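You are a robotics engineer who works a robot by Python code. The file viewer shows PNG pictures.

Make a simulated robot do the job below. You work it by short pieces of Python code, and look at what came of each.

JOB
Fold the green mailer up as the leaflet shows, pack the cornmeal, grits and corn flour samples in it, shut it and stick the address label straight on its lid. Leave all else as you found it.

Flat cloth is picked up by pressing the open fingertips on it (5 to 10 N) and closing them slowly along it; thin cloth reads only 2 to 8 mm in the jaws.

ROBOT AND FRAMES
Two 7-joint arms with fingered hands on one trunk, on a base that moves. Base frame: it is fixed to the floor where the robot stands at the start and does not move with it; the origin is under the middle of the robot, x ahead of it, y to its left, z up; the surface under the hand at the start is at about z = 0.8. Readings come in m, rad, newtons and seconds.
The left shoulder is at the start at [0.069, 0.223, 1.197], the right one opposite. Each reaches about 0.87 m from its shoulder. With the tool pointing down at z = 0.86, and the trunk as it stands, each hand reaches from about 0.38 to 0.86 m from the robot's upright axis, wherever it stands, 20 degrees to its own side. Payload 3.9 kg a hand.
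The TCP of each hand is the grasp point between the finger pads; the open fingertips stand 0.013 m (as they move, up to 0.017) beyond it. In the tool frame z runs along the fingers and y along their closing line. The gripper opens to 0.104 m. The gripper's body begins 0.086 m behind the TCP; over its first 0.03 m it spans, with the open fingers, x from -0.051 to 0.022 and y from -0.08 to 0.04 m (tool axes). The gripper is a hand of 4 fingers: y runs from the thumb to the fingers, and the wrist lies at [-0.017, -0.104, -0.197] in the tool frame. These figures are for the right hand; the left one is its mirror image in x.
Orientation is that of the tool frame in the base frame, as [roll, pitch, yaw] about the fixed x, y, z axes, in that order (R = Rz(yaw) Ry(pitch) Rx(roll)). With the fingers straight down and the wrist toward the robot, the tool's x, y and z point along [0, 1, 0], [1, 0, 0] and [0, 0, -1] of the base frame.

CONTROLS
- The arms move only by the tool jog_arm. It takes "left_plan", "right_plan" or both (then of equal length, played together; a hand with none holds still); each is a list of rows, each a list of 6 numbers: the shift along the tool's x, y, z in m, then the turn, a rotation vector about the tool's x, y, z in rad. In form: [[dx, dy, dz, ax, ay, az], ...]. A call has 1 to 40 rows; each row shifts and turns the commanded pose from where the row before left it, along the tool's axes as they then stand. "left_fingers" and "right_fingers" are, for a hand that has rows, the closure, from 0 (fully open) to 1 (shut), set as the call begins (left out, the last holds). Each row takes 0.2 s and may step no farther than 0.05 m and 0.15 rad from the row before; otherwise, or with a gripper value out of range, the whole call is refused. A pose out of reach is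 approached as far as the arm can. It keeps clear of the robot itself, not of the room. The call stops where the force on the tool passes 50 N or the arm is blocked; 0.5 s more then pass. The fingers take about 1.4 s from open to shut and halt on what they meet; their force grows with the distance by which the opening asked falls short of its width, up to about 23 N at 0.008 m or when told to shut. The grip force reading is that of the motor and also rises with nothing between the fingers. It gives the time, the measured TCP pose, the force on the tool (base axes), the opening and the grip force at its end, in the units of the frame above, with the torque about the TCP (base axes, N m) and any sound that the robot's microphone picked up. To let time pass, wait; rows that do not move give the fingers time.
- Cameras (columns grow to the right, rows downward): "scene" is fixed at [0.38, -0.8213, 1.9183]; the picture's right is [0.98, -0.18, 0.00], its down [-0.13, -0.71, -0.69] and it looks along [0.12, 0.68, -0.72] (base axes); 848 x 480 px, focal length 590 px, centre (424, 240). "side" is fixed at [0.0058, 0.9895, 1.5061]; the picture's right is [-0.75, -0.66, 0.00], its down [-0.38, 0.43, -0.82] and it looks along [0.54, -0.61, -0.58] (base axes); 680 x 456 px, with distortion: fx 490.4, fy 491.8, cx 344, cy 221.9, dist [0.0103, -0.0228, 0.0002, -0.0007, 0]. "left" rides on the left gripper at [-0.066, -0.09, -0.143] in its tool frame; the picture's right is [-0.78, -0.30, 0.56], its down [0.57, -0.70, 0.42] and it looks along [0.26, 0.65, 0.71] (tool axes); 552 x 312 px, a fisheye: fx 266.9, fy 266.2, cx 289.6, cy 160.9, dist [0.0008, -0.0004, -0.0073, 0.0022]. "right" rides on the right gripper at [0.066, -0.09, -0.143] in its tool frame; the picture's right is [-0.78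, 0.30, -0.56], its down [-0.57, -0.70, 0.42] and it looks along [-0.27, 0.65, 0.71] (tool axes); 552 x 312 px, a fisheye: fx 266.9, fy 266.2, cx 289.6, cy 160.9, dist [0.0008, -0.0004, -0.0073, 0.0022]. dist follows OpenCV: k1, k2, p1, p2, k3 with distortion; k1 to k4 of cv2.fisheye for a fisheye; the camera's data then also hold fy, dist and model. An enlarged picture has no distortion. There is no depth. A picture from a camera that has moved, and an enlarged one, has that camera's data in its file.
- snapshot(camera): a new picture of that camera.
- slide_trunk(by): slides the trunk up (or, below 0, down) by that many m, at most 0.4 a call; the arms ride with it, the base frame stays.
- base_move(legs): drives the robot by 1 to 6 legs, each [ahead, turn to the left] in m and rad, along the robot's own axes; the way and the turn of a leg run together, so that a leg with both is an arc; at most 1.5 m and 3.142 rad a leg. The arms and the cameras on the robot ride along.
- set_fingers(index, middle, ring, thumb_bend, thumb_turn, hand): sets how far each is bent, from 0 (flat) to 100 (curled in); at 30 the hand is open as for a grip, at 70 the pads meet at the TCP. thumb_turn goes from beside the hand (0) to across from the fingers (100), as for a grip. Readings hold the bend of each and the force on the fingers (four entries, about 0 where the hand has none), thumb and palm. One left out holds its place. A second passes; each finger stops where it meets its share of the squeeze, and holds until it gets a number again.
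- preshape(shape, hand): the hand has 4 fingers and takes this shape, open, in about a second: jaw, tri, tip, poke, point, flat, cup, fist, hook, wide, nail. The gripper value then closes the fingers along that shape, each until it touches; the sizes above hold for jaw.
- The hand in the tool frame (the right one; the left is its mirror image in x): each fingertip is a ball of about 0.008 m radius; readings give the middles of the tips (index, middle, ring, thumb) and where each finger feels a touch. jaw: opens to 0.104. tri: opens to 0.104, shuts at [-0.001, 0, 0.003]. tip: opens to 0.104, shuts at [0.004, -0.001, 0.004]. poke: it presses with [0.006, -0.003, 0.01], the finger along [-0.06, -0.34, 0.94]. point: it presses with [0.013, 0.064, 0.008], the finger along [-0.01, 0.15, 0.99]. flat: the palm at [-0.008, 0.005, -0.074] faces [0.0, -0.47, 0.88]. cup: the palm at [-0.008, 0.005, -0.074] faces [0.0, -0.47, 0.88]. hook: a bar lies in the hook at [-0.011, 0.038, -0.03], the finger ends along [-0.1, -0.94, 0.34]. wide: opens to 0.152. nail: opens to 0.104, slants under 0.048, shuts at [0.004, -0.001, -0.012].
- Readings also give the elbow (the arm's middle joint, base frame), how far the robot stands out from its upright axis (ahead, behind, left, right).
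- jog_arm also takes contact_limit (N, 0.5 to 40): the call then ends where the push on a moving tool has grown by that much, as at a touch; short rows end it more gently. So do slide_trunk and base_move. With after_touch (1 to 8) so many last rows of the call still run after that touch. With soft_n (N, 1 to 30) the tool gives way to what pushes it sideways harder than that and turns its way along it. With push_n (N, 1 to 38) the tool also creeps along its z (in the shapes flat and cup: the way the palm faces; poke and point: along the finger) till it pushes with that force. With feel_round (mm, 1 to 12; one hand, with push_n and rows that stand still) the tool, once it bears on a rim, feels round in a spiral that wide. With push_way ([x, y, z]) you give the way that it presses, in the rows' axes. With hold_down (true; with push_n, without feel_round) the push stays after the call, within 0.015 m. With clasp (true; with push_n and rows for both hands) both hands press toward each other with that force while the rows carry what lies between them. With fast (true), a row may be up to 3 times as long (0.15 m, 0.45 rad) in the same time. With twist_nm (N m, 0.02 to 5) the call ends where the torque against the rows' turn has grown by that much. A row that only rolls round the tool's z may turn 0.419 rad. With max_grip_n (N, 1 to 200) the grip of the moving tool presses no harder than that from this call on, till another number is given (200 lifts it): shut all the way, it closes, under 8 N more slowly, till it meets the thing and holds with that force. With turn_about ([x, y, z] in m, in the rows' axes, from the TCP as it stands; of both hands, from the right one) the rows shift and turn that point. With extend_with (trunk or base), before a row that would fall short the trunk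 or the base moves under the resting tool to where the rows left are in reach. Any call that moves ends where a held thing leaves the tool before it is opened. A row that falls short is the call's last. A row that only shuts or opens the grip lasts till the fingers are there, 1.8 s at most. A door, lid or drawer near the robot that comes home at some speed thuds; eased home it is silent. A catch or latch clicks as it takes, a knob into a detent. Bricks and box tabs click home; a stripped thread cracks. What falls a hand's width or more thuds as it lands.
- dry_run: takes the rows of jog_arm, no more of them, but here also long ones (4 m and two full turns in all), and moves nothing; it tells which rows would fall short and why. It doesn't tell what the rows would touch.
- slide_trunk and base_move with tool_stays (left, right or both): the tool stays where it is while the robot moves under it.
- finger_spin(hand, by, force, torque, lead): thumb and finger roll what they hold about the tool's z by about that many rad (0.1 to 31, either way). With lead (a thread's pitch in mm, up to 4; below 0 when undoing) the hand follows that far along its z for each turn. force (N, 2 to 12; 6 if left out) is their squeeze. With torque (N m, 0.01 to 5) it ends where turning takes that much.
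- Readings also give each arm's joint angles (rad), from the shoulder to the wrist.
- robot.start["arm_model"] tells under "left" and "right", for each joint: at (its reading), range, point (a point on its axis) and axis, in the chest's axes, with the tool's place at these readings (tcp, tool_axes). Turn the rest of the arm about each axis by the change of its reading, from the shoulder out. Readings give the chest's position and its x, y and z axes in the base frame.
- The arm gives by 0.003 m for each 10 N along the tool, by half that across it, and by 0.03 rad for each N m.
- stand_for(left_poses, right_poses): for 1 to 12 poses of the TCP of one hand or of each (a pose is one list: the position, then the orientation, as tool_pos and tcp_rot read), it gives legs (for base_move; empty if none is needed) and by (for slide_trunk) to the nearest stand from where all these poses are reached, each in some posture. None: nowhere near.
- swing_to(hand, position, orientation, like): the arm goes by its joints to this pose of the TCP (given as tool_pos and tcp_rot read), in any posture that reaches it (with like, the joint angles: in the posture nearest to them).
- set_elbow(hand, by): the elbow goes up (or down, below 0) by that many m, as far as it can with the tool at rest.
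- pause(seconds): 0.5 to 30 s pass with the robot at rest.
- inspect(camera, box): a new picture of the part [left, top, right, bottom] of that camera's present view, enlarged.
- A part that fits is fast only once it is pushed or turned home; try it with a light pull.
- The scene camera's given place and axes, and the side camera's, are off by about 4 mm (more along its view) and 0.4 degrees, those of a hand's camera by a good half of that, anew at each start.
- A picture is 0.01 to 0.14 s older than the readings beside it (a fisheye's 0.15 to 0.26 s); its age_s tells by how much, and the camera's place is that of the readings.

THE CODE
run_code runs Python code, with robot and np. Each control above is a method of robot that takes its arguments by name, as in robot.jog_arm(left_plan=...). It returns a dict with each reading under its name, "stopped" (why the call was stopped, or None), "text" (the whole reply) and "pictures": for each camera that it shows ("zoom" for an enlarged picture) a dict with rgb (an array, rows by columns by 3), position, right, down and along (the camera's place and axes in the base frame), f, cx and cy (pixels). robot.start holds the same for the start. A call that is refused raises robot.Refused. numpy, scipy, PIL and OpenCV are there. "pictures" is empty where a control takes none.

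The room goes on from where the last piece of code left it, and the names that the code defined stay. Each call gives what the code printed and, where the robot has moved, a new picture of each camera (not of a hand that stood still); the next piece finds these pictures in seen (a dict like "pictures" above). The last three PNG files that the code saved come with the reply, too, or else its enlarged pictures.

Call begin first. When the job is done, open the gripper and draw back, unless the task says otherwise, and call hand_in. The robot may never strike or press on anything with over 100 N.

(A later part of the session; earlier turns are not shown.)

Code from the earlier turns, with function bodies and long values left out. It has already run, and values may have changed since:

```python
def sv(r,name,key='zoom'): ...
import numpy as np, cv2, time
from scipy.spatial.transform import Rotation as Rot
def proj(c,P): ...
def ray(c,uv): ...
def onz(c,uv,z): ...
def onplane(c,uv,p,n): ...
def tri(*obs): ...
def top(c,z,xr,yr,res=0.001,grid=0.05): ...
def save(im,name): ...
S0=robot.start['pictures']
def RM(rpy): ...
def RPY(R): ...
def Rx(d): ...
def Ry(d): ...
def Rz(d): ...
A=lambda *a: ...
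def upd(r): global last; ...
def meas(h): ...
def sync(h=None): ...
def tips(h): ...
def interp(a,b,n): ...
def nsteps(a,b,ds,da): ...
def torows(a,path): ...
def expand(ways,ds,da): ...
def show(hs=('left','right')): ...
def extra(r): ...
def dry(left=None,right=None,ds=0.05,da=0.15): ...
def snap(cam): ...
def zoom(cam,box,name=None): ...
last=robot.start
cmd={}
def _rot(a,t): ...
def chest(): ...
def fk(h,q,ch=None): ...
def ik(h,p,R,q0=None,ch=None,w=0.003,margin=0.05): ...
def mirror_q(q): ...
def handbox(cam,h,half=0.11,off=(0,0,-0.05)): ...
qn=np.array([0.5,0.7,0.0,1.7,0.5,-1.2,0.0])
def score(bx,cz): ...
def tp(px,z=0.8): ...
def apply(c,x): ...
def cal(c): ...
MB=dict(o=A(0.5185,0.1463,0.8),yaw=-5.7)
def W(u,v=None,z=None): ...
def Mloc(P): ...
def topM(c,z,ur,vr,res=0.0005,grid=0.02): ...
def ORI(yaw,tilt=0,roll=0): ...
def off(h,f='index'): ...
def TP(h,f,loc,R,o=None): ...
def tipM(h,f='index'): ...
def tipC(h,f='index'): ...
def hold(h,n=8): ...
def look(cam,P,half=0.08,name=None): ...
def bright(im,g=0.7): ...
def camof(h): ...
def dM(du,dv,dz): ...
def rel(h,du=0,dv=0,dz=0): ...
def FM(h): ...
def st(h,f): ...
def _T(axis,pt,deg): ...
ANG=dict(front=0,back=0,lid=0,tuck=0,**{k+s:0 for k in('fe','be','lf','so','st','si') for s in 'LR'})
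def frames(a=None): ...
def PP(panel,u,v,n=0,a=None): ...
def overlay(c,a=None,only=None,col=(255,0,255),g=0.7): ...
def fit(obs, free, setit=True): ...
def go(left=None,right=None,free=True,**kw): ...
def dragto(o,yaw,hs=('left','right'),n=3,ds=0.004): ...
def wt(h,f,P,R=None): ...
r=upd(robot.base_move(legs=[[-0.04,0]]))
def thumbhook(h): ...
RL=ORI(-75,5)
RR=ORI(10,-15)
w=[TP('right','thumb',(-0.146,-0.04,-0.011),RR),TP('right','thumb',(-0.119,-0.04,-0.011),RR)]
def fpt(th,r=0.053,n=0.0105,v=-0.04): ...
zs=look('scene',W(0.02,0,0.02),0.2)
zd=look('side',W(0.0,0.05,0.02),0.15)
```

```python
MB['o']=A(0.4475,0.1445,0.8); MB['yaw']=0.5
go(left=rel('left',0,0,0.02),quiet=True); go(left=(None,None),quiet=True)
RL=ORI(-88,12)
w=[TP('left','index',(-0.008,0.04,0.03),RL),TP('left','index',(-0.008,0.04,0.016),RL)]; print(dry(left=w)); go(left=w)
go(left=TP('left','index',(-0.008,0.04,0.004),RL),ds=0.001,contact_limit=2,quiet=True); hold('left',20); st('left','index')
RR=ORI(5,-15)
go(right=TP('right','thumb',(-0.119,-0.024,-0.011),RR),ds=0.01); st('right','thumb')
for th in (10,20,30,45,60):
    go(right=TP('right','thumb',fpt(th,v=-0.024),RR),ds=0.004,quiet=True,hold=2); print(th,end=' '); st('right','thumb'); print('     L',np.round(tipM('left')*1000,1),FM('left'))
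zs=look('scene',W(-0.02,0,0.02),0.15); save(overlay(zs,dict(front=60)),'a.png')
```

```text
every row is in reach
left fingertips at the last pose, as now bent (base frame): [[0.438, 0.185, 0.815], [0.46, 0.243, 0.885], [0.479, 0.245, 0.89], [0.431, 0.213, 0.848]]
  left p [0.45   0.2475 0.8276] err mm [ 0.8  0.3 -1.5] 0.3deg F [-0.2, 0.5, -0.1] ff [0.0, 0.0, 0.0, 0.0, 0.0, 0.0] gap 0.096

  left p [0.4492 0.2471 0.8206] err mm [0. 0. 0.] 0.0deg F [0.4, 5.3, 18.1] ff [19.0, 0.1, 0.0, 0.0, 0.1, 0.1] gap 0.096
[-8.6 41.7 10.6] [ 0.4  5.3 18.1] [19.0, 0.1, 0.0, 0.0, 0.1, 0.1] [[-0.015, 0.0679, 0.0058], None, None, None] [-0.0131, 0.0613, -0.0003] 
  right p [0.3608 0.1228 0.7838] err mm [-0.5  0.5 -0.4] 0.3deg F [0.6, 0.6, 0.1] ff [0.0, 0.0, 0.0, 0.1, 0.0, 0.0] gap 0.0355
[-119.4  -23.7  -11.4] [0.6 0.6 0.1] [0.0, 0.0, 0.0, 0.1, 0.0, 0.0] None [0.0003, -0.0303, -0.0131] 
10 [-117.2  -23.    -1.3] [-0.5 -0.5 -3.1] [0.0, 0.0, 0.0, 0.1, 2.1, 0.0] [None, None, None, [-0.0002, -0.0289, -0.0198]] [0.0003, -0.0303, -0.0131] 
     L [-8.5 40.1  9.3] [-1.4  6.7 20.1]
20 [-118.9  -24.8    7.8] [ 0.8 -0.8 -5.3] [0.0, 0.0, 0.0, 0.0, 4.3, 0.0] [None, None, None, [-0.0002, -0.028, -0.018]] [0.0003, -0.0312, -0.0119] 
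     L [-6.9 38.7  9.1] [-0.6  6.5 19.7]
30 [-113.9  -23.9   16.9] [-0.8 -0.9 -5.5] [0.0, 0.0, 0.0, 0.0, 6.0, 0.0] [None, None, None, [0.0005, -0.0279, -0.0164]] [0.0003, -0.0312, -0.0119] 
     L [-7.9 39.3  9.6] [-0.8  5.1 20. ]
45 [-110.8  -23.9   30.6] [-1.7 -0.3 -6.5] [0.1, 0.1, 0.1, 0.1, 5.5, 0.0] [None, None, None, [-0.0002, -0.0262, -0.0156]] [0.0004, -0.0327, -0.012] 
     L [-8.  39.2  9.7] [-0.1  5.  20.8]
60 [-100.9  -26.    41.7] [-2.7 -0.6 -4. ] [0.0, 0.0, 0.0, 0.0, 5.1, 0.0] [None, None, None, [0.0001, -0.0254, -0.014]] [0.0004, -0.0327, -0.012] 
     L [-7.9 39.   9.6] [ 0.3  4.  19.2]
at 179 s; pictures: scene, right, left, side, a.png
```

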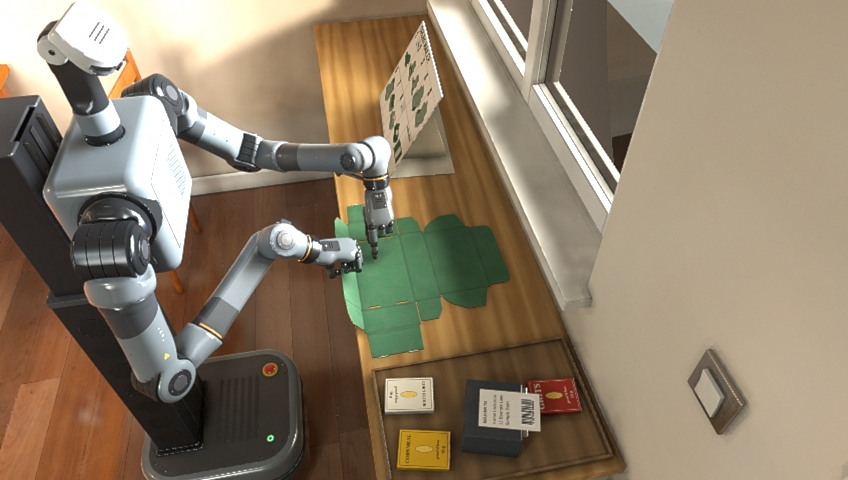

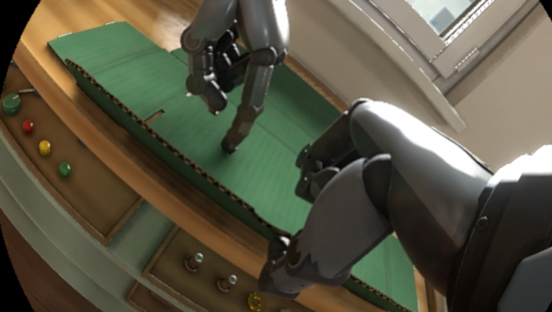

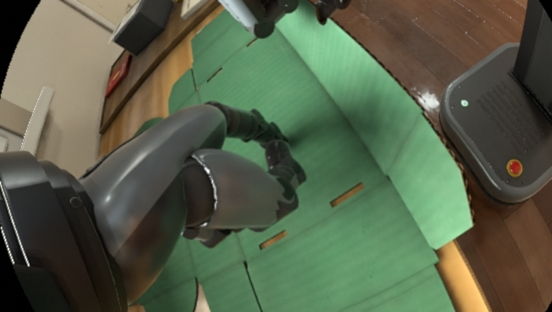

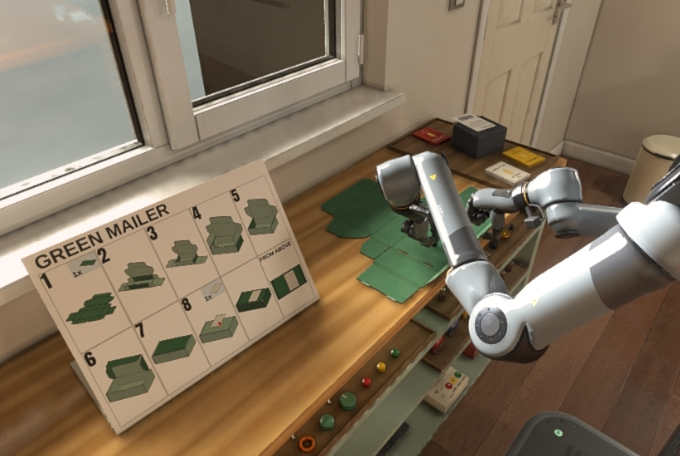

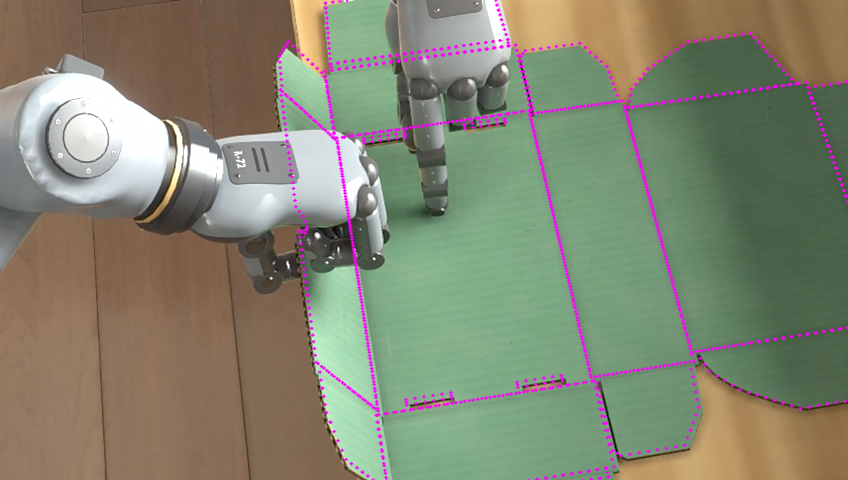

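```python
for th in (75,90,100,110):
    go(right=[TP('right','thumb',fpt(t,v=-0.024,r=0.051),RR) for t in (th-7,th)],ds=0.004,quiet=True,hold=2); print(th,end=' '); st('right','thumb'); print('     L',np.round(tipM('left')*1000,1),FM('left'))
zs1=look('scene',W(-0.02,0,0.02),0.15); save(overlay(zs1,dict(front=110)),'a.png')
for th in (100,90,80,70,60):
    go(right=TP('right','thumb',fpt(th,v=-0.024,r=0.051),RR),ds=0.004,quiet=True,hold=2); print(th,end=' '); st('right','thumb')
zs=look('scene',W(-0.02,0,0.02),0.15); save(overlay(zs,dict(front=80)),'b.png')
```

```text
75 [-88.5 -24.9  49.8] [-3.3 -0.7 -2.6] [0.1, 0.1, 0.0, 0.0, 4.5, 0.0] [None, None, None, [-0.0003, -0.0251, -0.0131]] [0.0004, -0.0327, -0.012] 
     L [-8.1 37.5  9.3] [ 1.2  2.5 17.7]
90 [-74.2 -24.1  52.7] [-4.8  0.4 -3.4] [0.0, 0.0, 0.0, 0.0, 4.6, 0.1] [None, None, None, [-0.0041, -0.0261, -0.0027]] [0.0003, -0.0321, -0.0113] 
     L [-9.2 37.8  9.4] [ 1.3  4.1 21.9]
100 [-67.9 -23.9  54.3] [-4.2  0.  -1.2] [0.0, 0.0, 0.0, 0.0, 4.4, 0.0] [None, None, None, [-0.0058, -0.0263, -0.004]] [0.0003, -0.0321, -0.0113] 
     L [-9.2 37.8  9.3] [ 1.3  3.9 20.8]
110 [-59.2 -23.6  55.6] [-4.3  0.7  0. ] [0.1, 0.0, 0.0, 0.0, 4.1, 0.0] [None, None, None, [-0.0036, -0.0261, -0.0047]] [0.0003, -0.0321, -0.0113] 
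     L [-9.2 37.8  9.3] [ 2.1  4.2 21.5]
100 [-65.2 -24.7  58.3] [-3.2  0.2  1.3] [0.1, 0.0, 0.1, 0.1, 2.3, 0.1] [None, None, None, [-0.0035, -0.024, -0.0053]] [0.0005, -0.0302, -0.0135] 
90 [-77.5 -24.5  52.3] [-1.9  0.   0.9] [0.1, 0.0, 0.0, 0.0, 1.4, 0.1] [None, None, None, [-0.004, -0.0243, -0.0074]] [-0.0003, -0.0319, -0.0135] 
80 [-83.9 -24.9  49.8] [-1.6 -0.2 -0.1] [0.0, 0.0, 0.0, 0.0, 1.0, 0.1] [None, None, None, [0.0008, -0.0228, -0.0126]] [-0.0003, -0.0319, -0.0135] 
70 [-88.8 -23.6  47. ] [-0.4  0.2  1.3] [0.0, 0.0, 0.1, 0.0, 0.1, 0.0] None [-0.0001, -0.0301, -0.0135] 
60 [-98.7 -23.2  40.1] [-0.5  0.5  0.8] [0.0, 0.1, 0.0, 0.1, 0.0, 0.1] None [-0.0001, -0.0301, -0.0135]
at 192 s; pictures: scene, right, side, a.png, b.png
```

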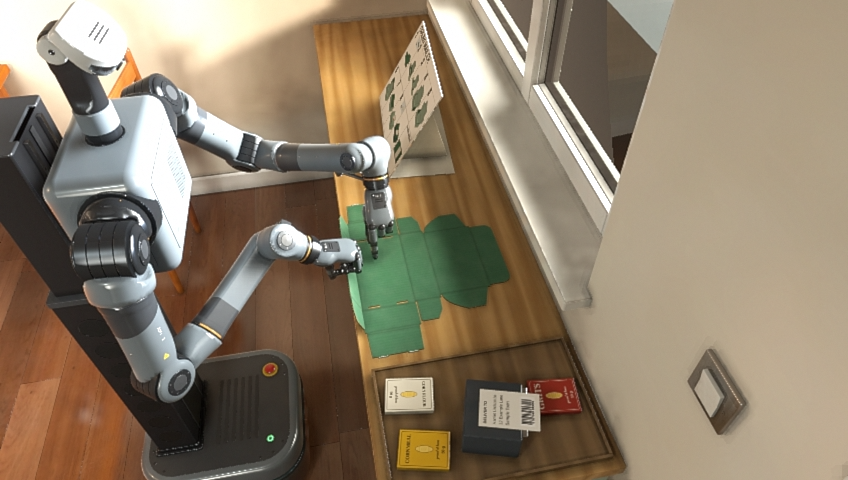

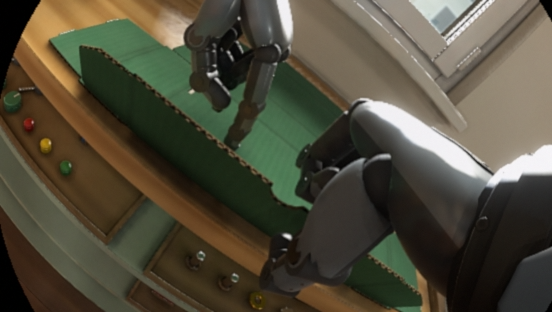

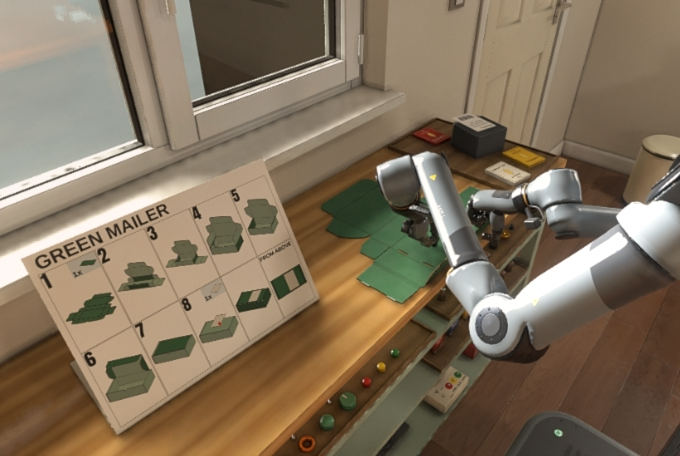

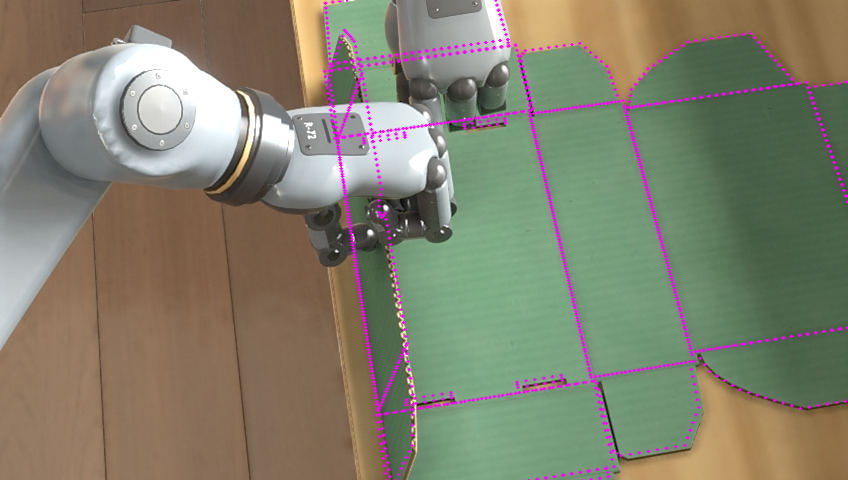

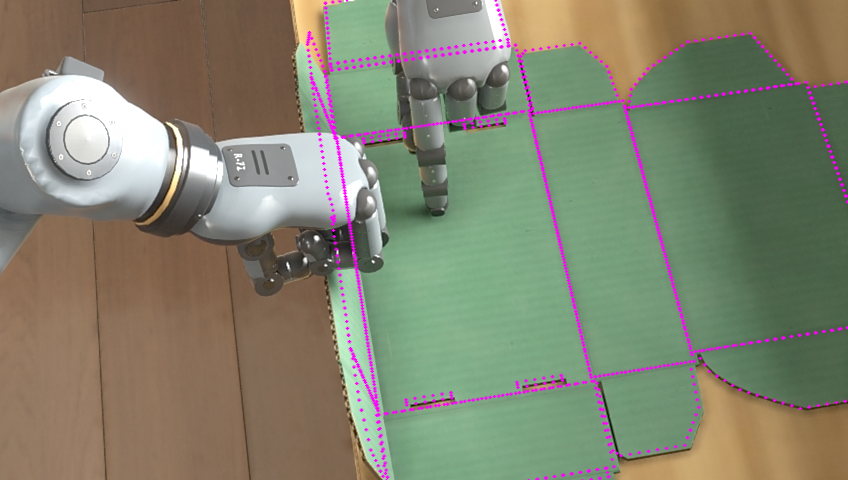

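```python
def edgeang(c,uv,panel,p1,p2,key=None,rng=(-10,200),a=None):
    c=cal(c); key=key or panel; D=ray(c,uv); best=[]
    ths=np.arange(rng[0],rng[1],0.25); ds=[]
    for th in ths:
        aa={**(a or {}),key:th}; P=W(PP(panel,*p1,a=aa)); Q=W(PP(panel,*p2,a=aa)); n=np.cross(Q-P,D); ds.append((P-c['position'])@n/np.linalg.norm(n))
    ds=np.array(ds); return [float(t) for t in ths[:-1][np.sign(ds[:-1])!=np.sign(ds[1:])]]
FE=((-127,-100),(-127,100))
print(edgeang(zs,(336,352),'front',*FE),edgeang(zs,(299,105),'front',*FE),edgeang(zs1,(400,300),'front',*FE))
go(left=rel('left',0,0,0.018),quiet=True); go(left=(None,None),quiet=True)
go(left=TP('left','index',(0.018,0.05,0.016),RL),quiet=True)
go(left=TP('left','index',(0.018,0.05,0.004),RL),ds=0.001,contact_limit=2,quiet=True); hold('left',20); st('left','index')
go(right=[TP('right','thumb',fpt(t,v=-0.024,r=0.051),RR) for t in (70,80,90,100,110,118,126)],ds=0.004,quiet=True,hold=4); st('right','thumb'); st('left','index')
zs1=look('scene',W(-0.02,0,0.02),0.15); save(overlay(zs1,dict(front=126)),'a.png')
go(right=[TP('right','thumb',fpt(t,v=-0.024,r=0.051),RR) for t in (115,105,95,85,70)],ds=0.004,quiet=True,hold=4); st('right','thumb')
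zs=look('scene',W(-0.02,0,0.02),0.15); save(overlay(zs,dict(front=90)),'b.png')
```

```text
[72.25] [70.75] [110.25]

  left p [0.475  0.2547 0.8203] err mm [0. 0. 0.] 0.0deg F [0.3, 3.4, 16.8] ff [18.1, 0.0, 0.0, 0.0, 0.0, 0.0] gap 0.096
[18.3 48.3 10. ] [ 0.3  3.4 16.8] [18.1, 0.0, 0.0, 0.0, 0.0, 0.0] [[-0.0165, 0.0685, 0.0064], None, None, None] [-0.0124, 0.0621, -0.0004] 
[-44.5 -24.3  49.7] [-4.1  0.   0.8] [0.1, 0.0, 0.0, 0.1, 4.5, 0.0] [None, None, None, [-0.0047, -0.025, -0.0038]] [0.0005, -0.0307, -0.0134] 
[18.3 47.5 10.2] [ 2.9  4.6 18.9] [19.0, 0.1, 0.0, 0.0, 0.0, 0.0] [[-0.0159, 0.0688, 0.0053], None, None, None] [-0.0129, 0.0628, -0.001] 
[-92.1 -24.5  46. ] [-0.7  0.  -0.3] [0.0, 0.1, 0.0, 0.0, 0.0, 0.0] None [-0.0002, -0.0301, -0.0135]
at 207 s; pictures: scene, right, left, side, a.png, b.png
```

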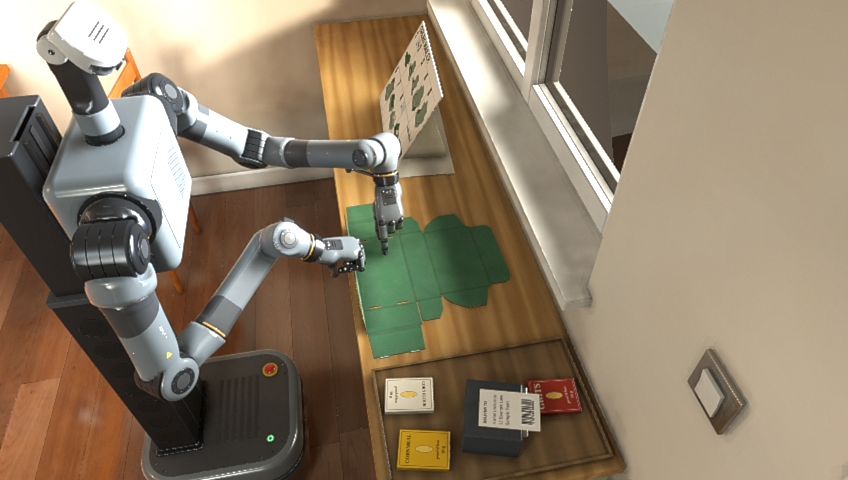

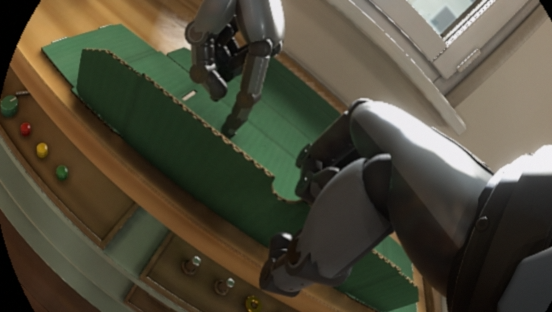

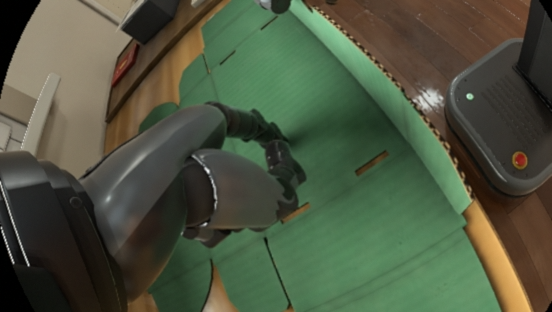

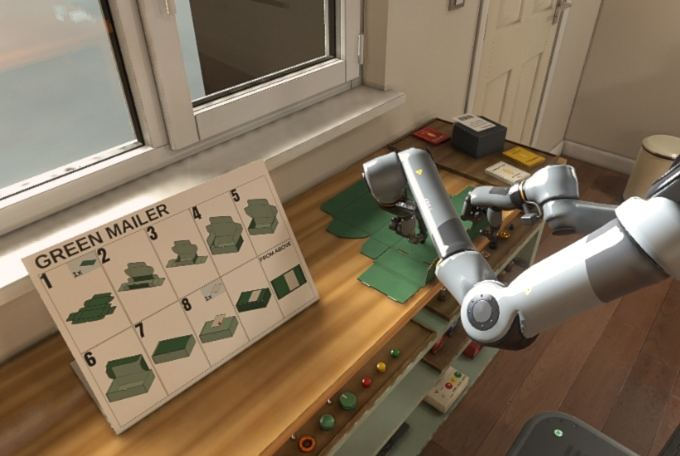

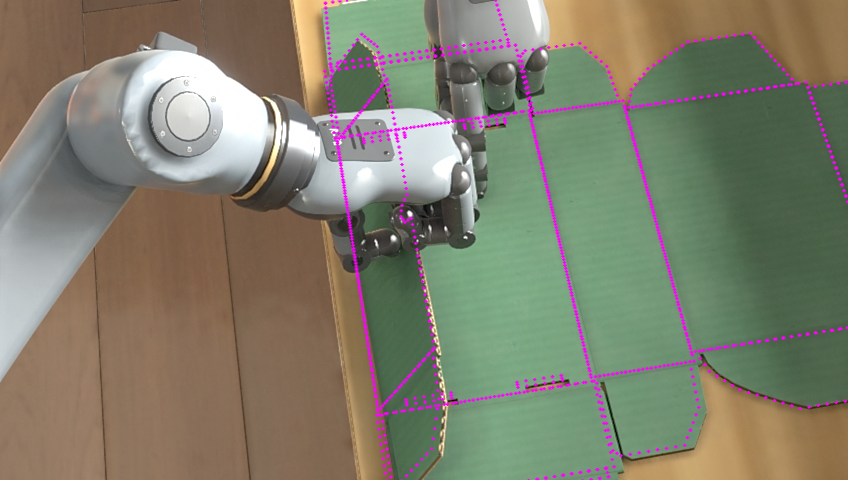

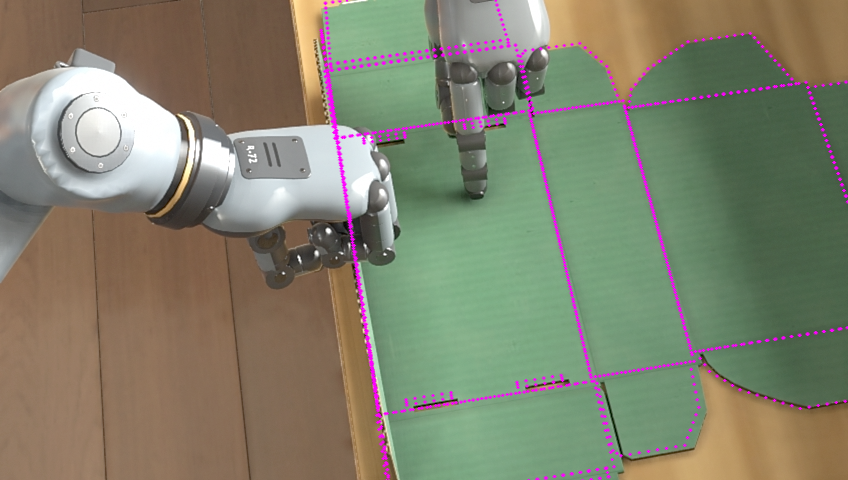

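```python
ANG['front']=86; MB['o']=A(0.449,0.144,0.8); MB['yaw']=0.9
go(left=rel('left',0,0,0.09),right=rel('right',-0.01,0,0.06),quiet=True); go(left=(None,None),quiet=True)
a=cal(zoom('scene',[520,250,640,320],'a.png')); b=cal(zoom('side',[340,70,430,130],'b.png'))
c1=cal(S0['scene']); c2=cal(S0['side'])
print('leaflet top right',tri((c1,(443,98)),(c2,(261,158))))
print('leaflet bottom right',tri((c1,(389,177)),(c2,(319,299))))
print('leaflet top left',tri((c1,(424,21)),(c2,(22,259))))
print('leaflet rear',onz(c1,(454,173),0.8))
```

```text
leaflet top right (array([0.6713, 0.4719, 1.0618]), [0.0017774763883807662, 0.0017774763883811394])
leaflet bottom right (array([0.5185, 0.4864, 0.8038]), [0.0003453291779503233, 0.0003453291779504489])
leaflet top left (array([0.6978, 0.8908, 1.0641]), [0.0013917688581917102, 0.0013917688581916077])
leaflet rear [0.7091 0.4734 0.8   ]
at 210 s; pictures: scene, right, left, side, a.png, b.png
```

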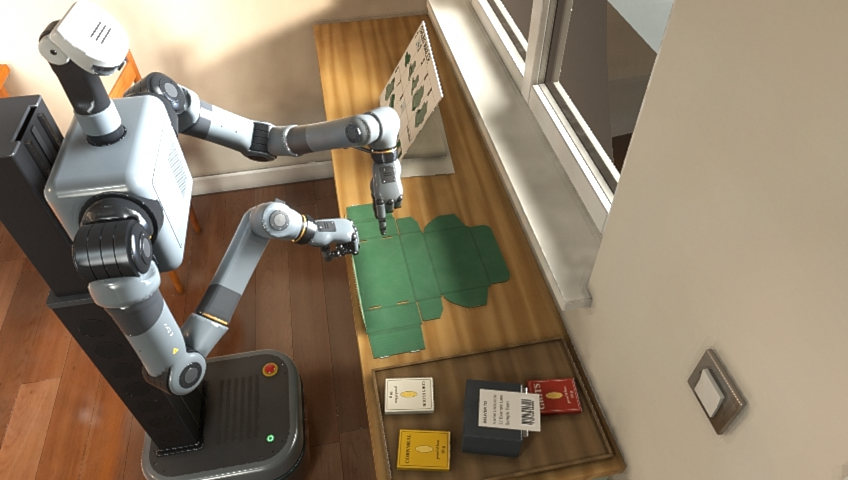

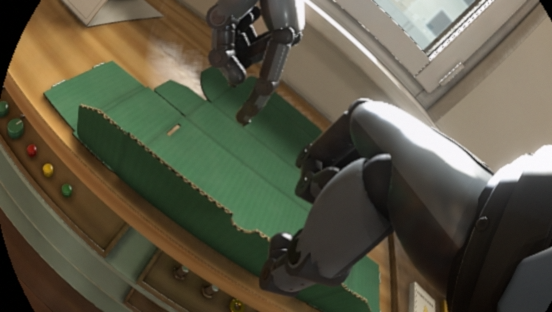

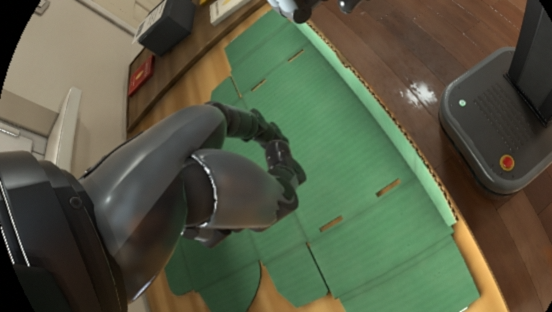

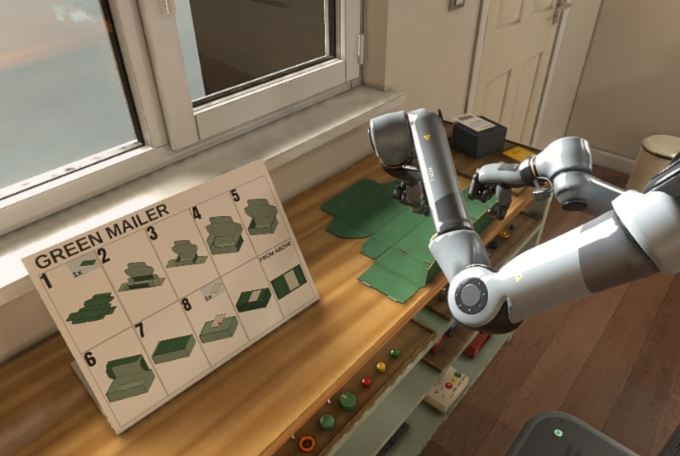

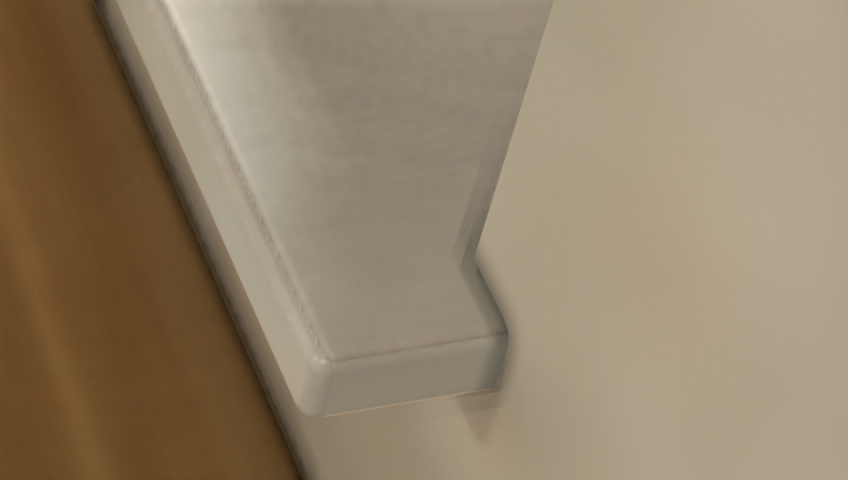

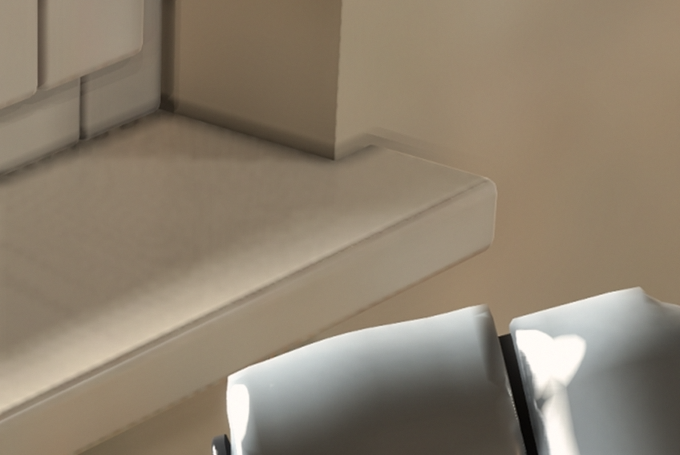

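```python
print('sill top corner',tri((a,(316,362)),(b,(493,180))),'bottom',tri((a,(312,415)),(b,(493,245))),'wall',tri((a,(475,262)),(b,(334,159))))
go(left=(W(0.0,0.17,0.16),ORI(-25,0)),right=(W(-0.066,-0.07,0.13),ORI(0,0)))
upd(robot.preshape(shape='hook',hand='left')); upd(robot.preshape(shape='tri',hand='right'))
go(right=(None,None),rf=0.55,hold=5,quiet=True)
print(last['left_fingertips'],last['left_bend'],last['right_fingertips'])
look('scene',meas('left')[0]+A(0,0,0.04),0.1,'a.png'); look('right',meas('left')[0]+A(0,0,0.04),0.1,'b.png')
for bx in (-0.077,-0.03,0.02):
    ch=(A(bx,0.146,1.197),np.eye(3))
    print(bx,[np.round(ik('left',W(u,0.04,z),ORI(yw,t),qn,ch,margin=0.1)[1],3) for u,z,yw,t in [(0.31,0.03,-10,15),(0.31,0.03,-10,0),(0.2,0.18,-10,0),(0.04,0.23,-10,-15),(-0.06,0.19,-10,-20),(-0.14,0.12,-10,-20)]],
      [np.round(ik('right',W(u,-0.07,z),ORI(0,t),qn,ch,margin=0.1)[1],3) for u,z,t in [(-0.066,0.045,0),(-0.085,0.04,-25)]])
```

```text
sill top corner (array([ 0.7854, -0.1646,  0.9777]), [0.0002746539180549954, 0.00027465391805505155]) bottom (array([ 0.7865, -0.1664,  0.952 ]), [0.0017898335954693654, 0.0017898335954692616]) wall (array([ 0.8436, -0.1392,  0.9791]), [0.0001144779470862039, 0.00011447794708608155])
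  left p [0.4451 0.3127 0.9592] err mm [-1.2 -1.3 -0.8] 0.4deg F [-0.3, 0.6, 0.9] ff [0.0, 0.0, 0.1, 0.0, 0.0, 0.0] gap 0.096
  right p [0.3837 0.0728 0.931 ] err mm [-0.4 -0.2  1. ] 0.3deg F [0.1, -0.1, -0.7] ff [0.0, 0.0, 0.0, 0.1, 0.1, 0.1] gap 0.035
[[-0.0107, 0.0337, -0.0159], [0.01, 0.0381, -0.0106], [0.0334, 0.0318, -0.015], [-0.0497, 0.0474, -0.0412]] [59.0, 53.0, 58.0, 77.0, 13.0] [[0.0099, 0.0312, 0.0036], [-0.0106, 0.0313, 0.004], [-0.03, -0.0056, -0.0545], [0.0, -0.0325, 0.0034]]
-0.077 [np.float64(0.076), np.float64(0.038), np.float64(0.0), np.float64(0.0), np.float64(0.0), np.float64(0.0)] [np.float64(0.0), np.float64(0.0)]
-0.03 [np.float64(0.038), np.float64(0.002), np.float64(0.0), np.float64(0.0), np.float64(0.002), np.float64(0.01)] [np.float64(0.0), np.float64(0.0)]
0.02 [np.float64(0.002), np.float64(0.0), np.float64(0.0), np.float64(0.0), np.float64(0.025), np.float64(0.023)] [np.float64(0.0), np.float64(0.0)]
at 218 s; pictures: scene, right, left, side, a.png, b.png
```

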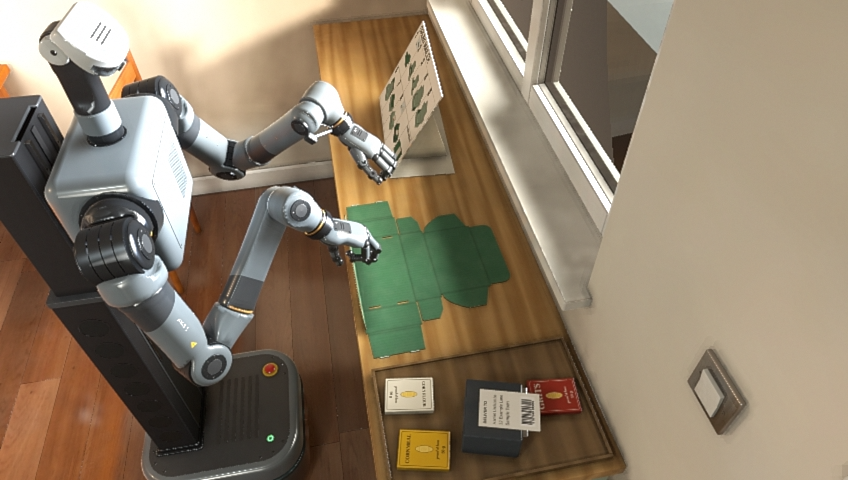

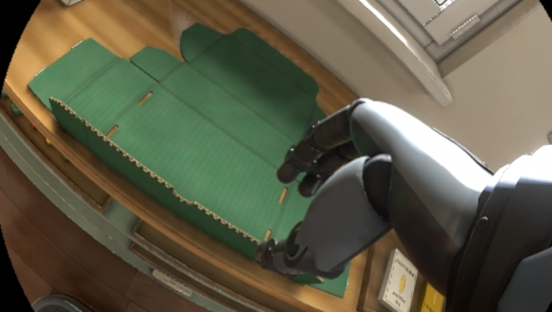

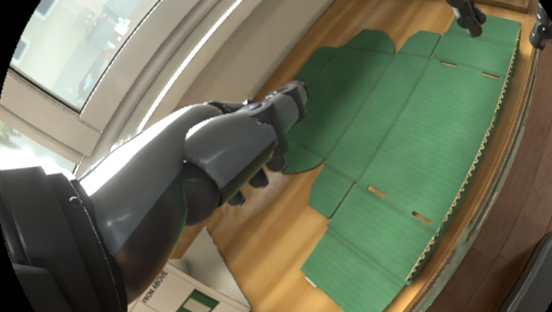

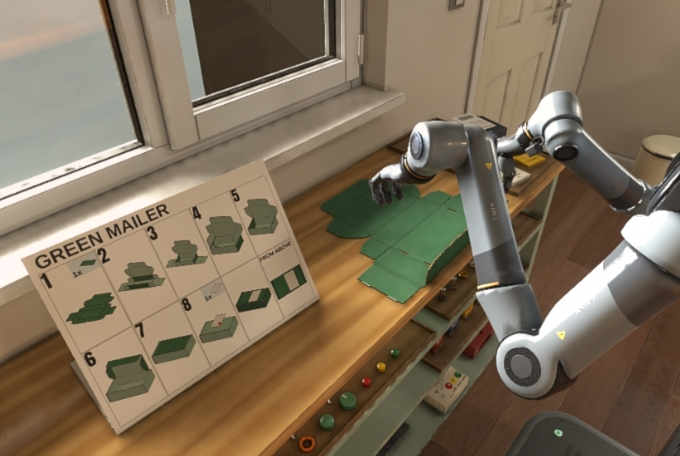

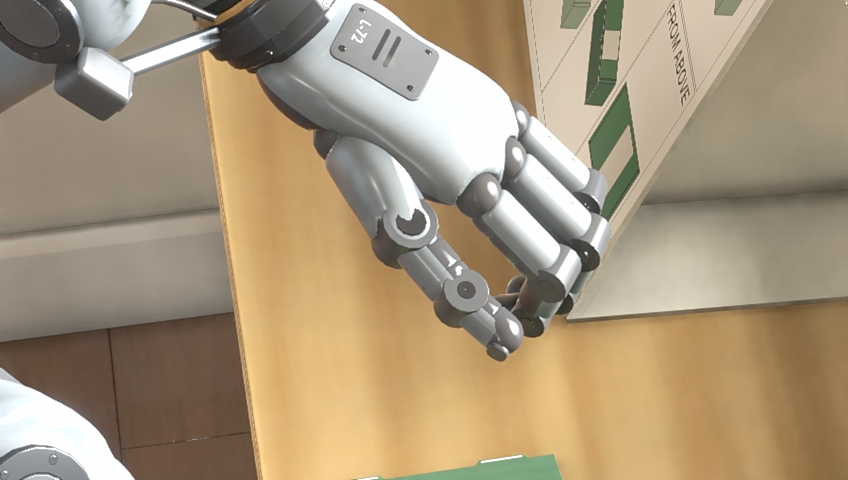

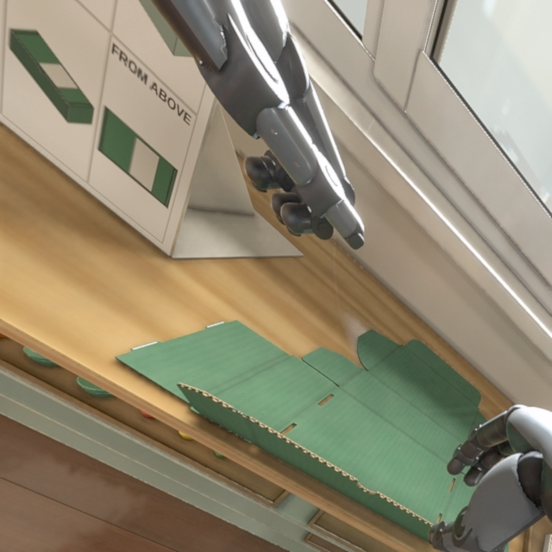

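```python
upd(robot.set_fingers(hand='left',thumb_bend=0,thumb_turn=0))
r=upd(robot.base_move(legs=[[0.05,0]])); print(extra(r),r['robot x, y, heading']); sync()
print(last['left_fingertips'])
RR=ORI(0,0)
go(right=[(W(-0.067,-0.06,0.10),RR),(W(-0.067,-0.06,0.046),RR)],ds=0.015)
go(right=(None,None),rf=1.0,max_grip_n=15,hold=8); print(last['right_fingertips'],last.get('right_touch'))
def about(pose,pt,axis,deg):
    Q=Rot.from_rotvec(np.radians(deg)*(Rz(MB['yaw'])@np.array(axis,float))).as_matrix(); c=W(A(*pt))
    return (c+Q@(pose[0]-c),Q@pose[1])
G0=cmd['right']
go(right=[about(G0,(-0.0643,0,0),(0,-1,0),d) for d in (8,16,24)],ds=0.004,da=0.03,hold=2); print(last['right_wrist_torque'])
zs=look('scene',W(0.12,0,0.02),0.22); save(overlay(zs),'a.png')
zd=look('side',W(0.15,0.0,0.02),0.18); save(overlay(zd),'b.png')
```

```text
[-0.029, 0.146, -0.001]
[[-0.0107, 0.0337, -0.0159], [0.01, 0.0381, -0.0106], [0.0334, 0.0318, -0.015], [-0.1068, -0.0455, -0.089]]
  right p [0.3798 0.0834 0.8477] err mm [-3.2  0.4  1.7] 0.3deg F [0.3, 0.4, -0.1] ff [0.0, 0.0, 0.0, 0.1, 0.0, 0.1] gap 0.0461
  right p [0.3799 0.0835 0.8479] err mm [-0.4  0.4  1.4] 0.2deg F [-0.3, -0.1, 0.7] ff [7.4, 7.2, 0.1, 0.0, 14.4, 0.0] gap 0.0
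[[0.0073, 0.0076, 0.0035], [-0.0105, 0.008, 0.0039], [-0.0301, -0.0047, -0.0638], [-0.0003, -0.0054, 0.0025]] [[0.0077, 0.0029, 0.004], [-0.0109, 0.0034, 0.0042], None, [-0.0001, -0.0008, 0.0019]]
  right p [0.361  0.0848 0.8428] err mm [-0.8  2.   2.5] 0.2deg F [-0.4, -0.2, 3.8] ff [8.4, 7.3, 0.0, 0.1, 14.1, 0.0] gap 0.0
[-0.03, -0.01, 0.01]
at 230 s; pictures: scene, right, left, side, a.png, b.png
```

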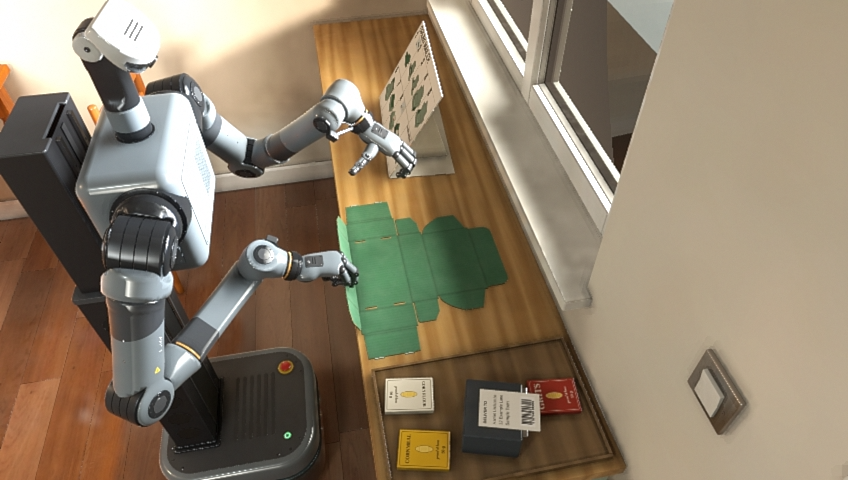

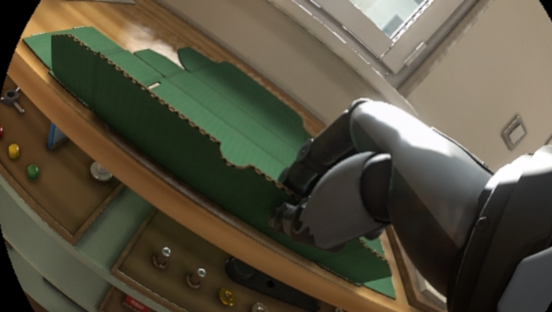

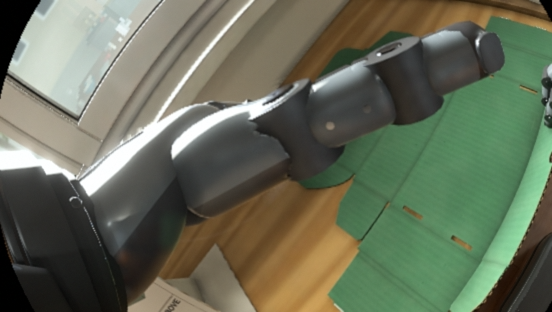

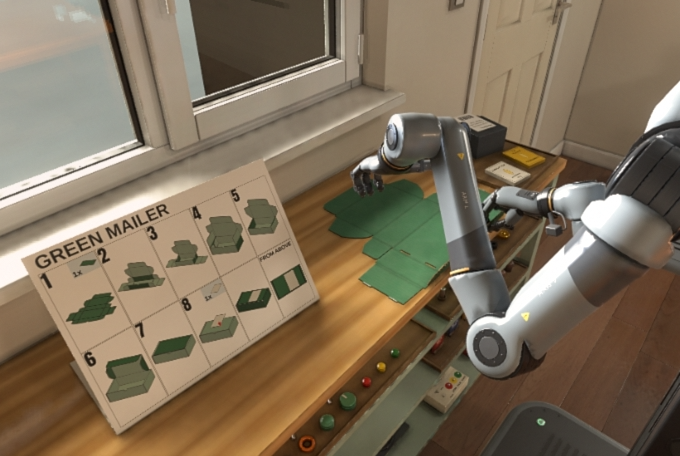

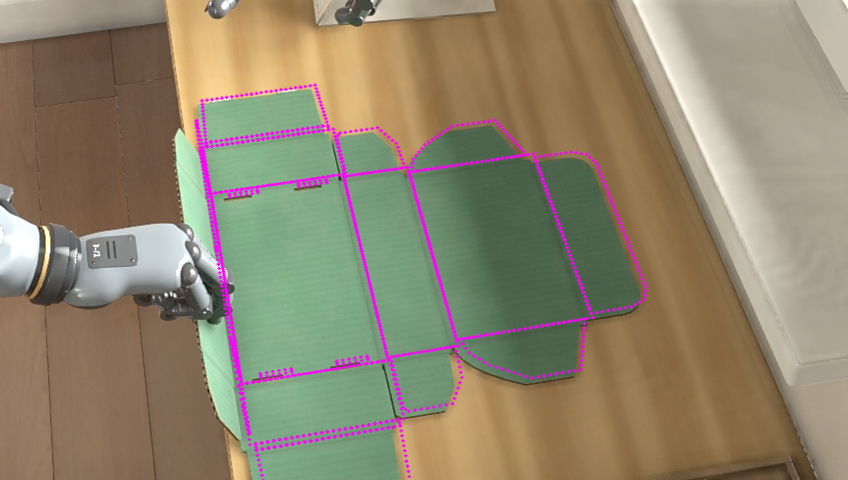

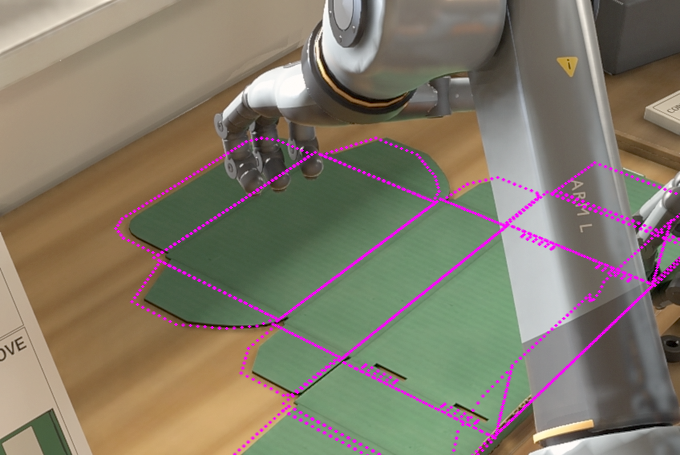

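```python
go(right=[about(G0,(-0.0643,0,0),(0,-1,0),d) for d in (16,8,3)],ds=0.004,da=0.03,hold=2,free=False)
go(right=rel('right',0,0,0.002),free=False,quiet=True)
go(right=rel('right',-0.043,0.003,0),ds=0.003,hold=2,free=False); print(last['right_wrist_torque'])
MB['o']=A(0.404,0.144,0.8); MB['yaw']=0
zs=look('scene',W(0.12,0,0.02),0.22); save(overlay(zs),'a.png')
```

```text
right p [0.3776 0.0832 0.8477] err mm [-0.2  0.1  1.5] 0.1deg F [0.0, -0.1, 0.2] ff [7.8, 6.3, 0.1, 0.1, 14.1, 0.1] gap 0.0
  right p [0.334  0.0859 0.8491] err mm [-0.8  0.5  0.9] 0.1deg F [-0.2, 0.0, -0.5] ff [8.2, 5.5, 0.0, 0.0, 13.9, 0.0] gap 0.0
[0.02, 0.01, -0.04]
at 237 s; pictures: scene, right, side, a.png
```

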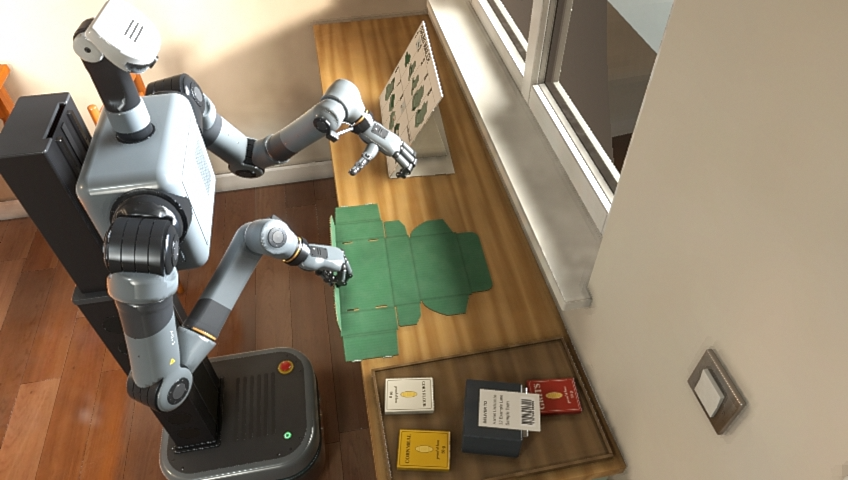

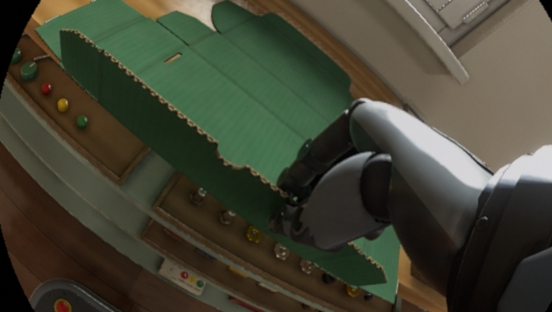

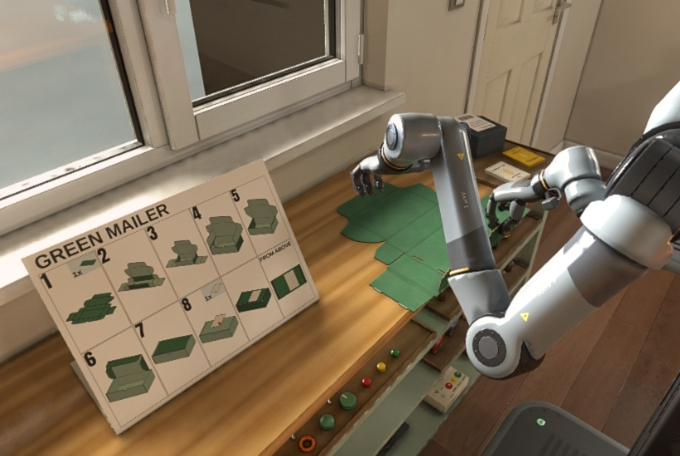

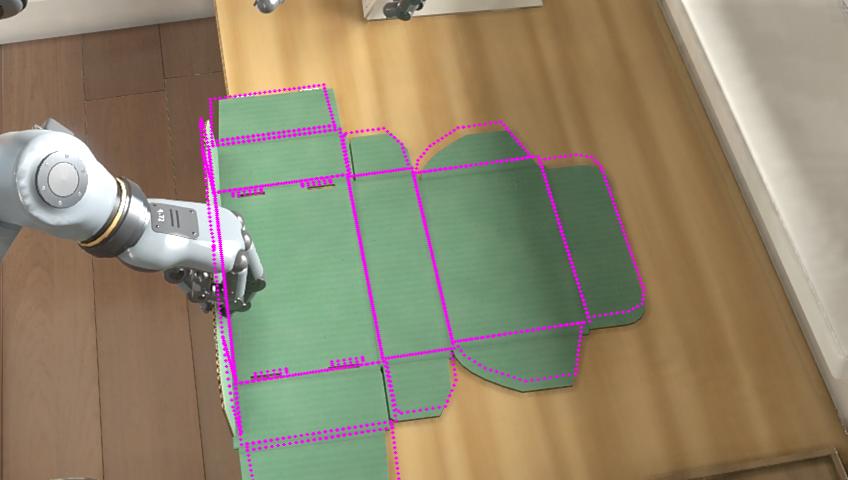

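```python
fit([(zs,(347,365),'base',33.5,-109.5),(zs,(321,187),'base',33.5,109.5),(zs,(333,88),'siL',58,247),(zs,(572,386),'lfR',226,-159.5),(zs,(509,130),'lfL',226,159.5)],['x','y','yaw'])
G1=cmd['right']
def aboutW(pose,c,axis,deg):
    Q=Rot.from_rotvec(np.radians(deg)*np.array(axis,float)).as_matrix(); c=np.array(c,float)
    return (c+Q@(pose[0]-c),Q@pose[1])
G1=(G1[0]+A(0,0,-0.002),G1[1])
for d in (6,12,18):
    go(right=aboutW(G1,(0.366,0,0.8),(0,-1,0),d),ds=0.003,da=0.03,hold=2,free=False)
zs=look('scene',W(0.12,0,0.02),0.22); save(overlay(zs),'a.png')
zd=look('side',W(0.15,0.0,0.02),0.18); save(overlay(zd),'b.png')
```

```text
fit {'x': 405.0, 'y': 139.1, 'yaw': -1.9} res mm [2.4 0.6 0.2 1.3 0.8]
  right p [0.3287 0.0864 0.8466] err mm [-1.4  1.   3.9] 0.3deg F [-1.3, -0.8, 4.2] ff [8.3, 6.0, 0.0, 0.1, 14.9, 0.0] gap 0.0
  right p [0.3245 0.0866 0.8428] err mm [-1.4  1.2  4.1] 0.5deg F [-2.0, -1.1, 3.8] ff [8.3, 6.0, 0.0, 0.1, 14.7, 0.1] gap 0.0
  right p [0.32   0.086  0.8374] err mm [-2.1  0.6  3.1] 0.1deg F [-0.8, 1.7, 1.3] ff [8.7, 5.8, 0.0, 0.0, 14.6, 0.1] gap 0.0
at 241 s; pictures: scene, right, side, a.png, b.png
```

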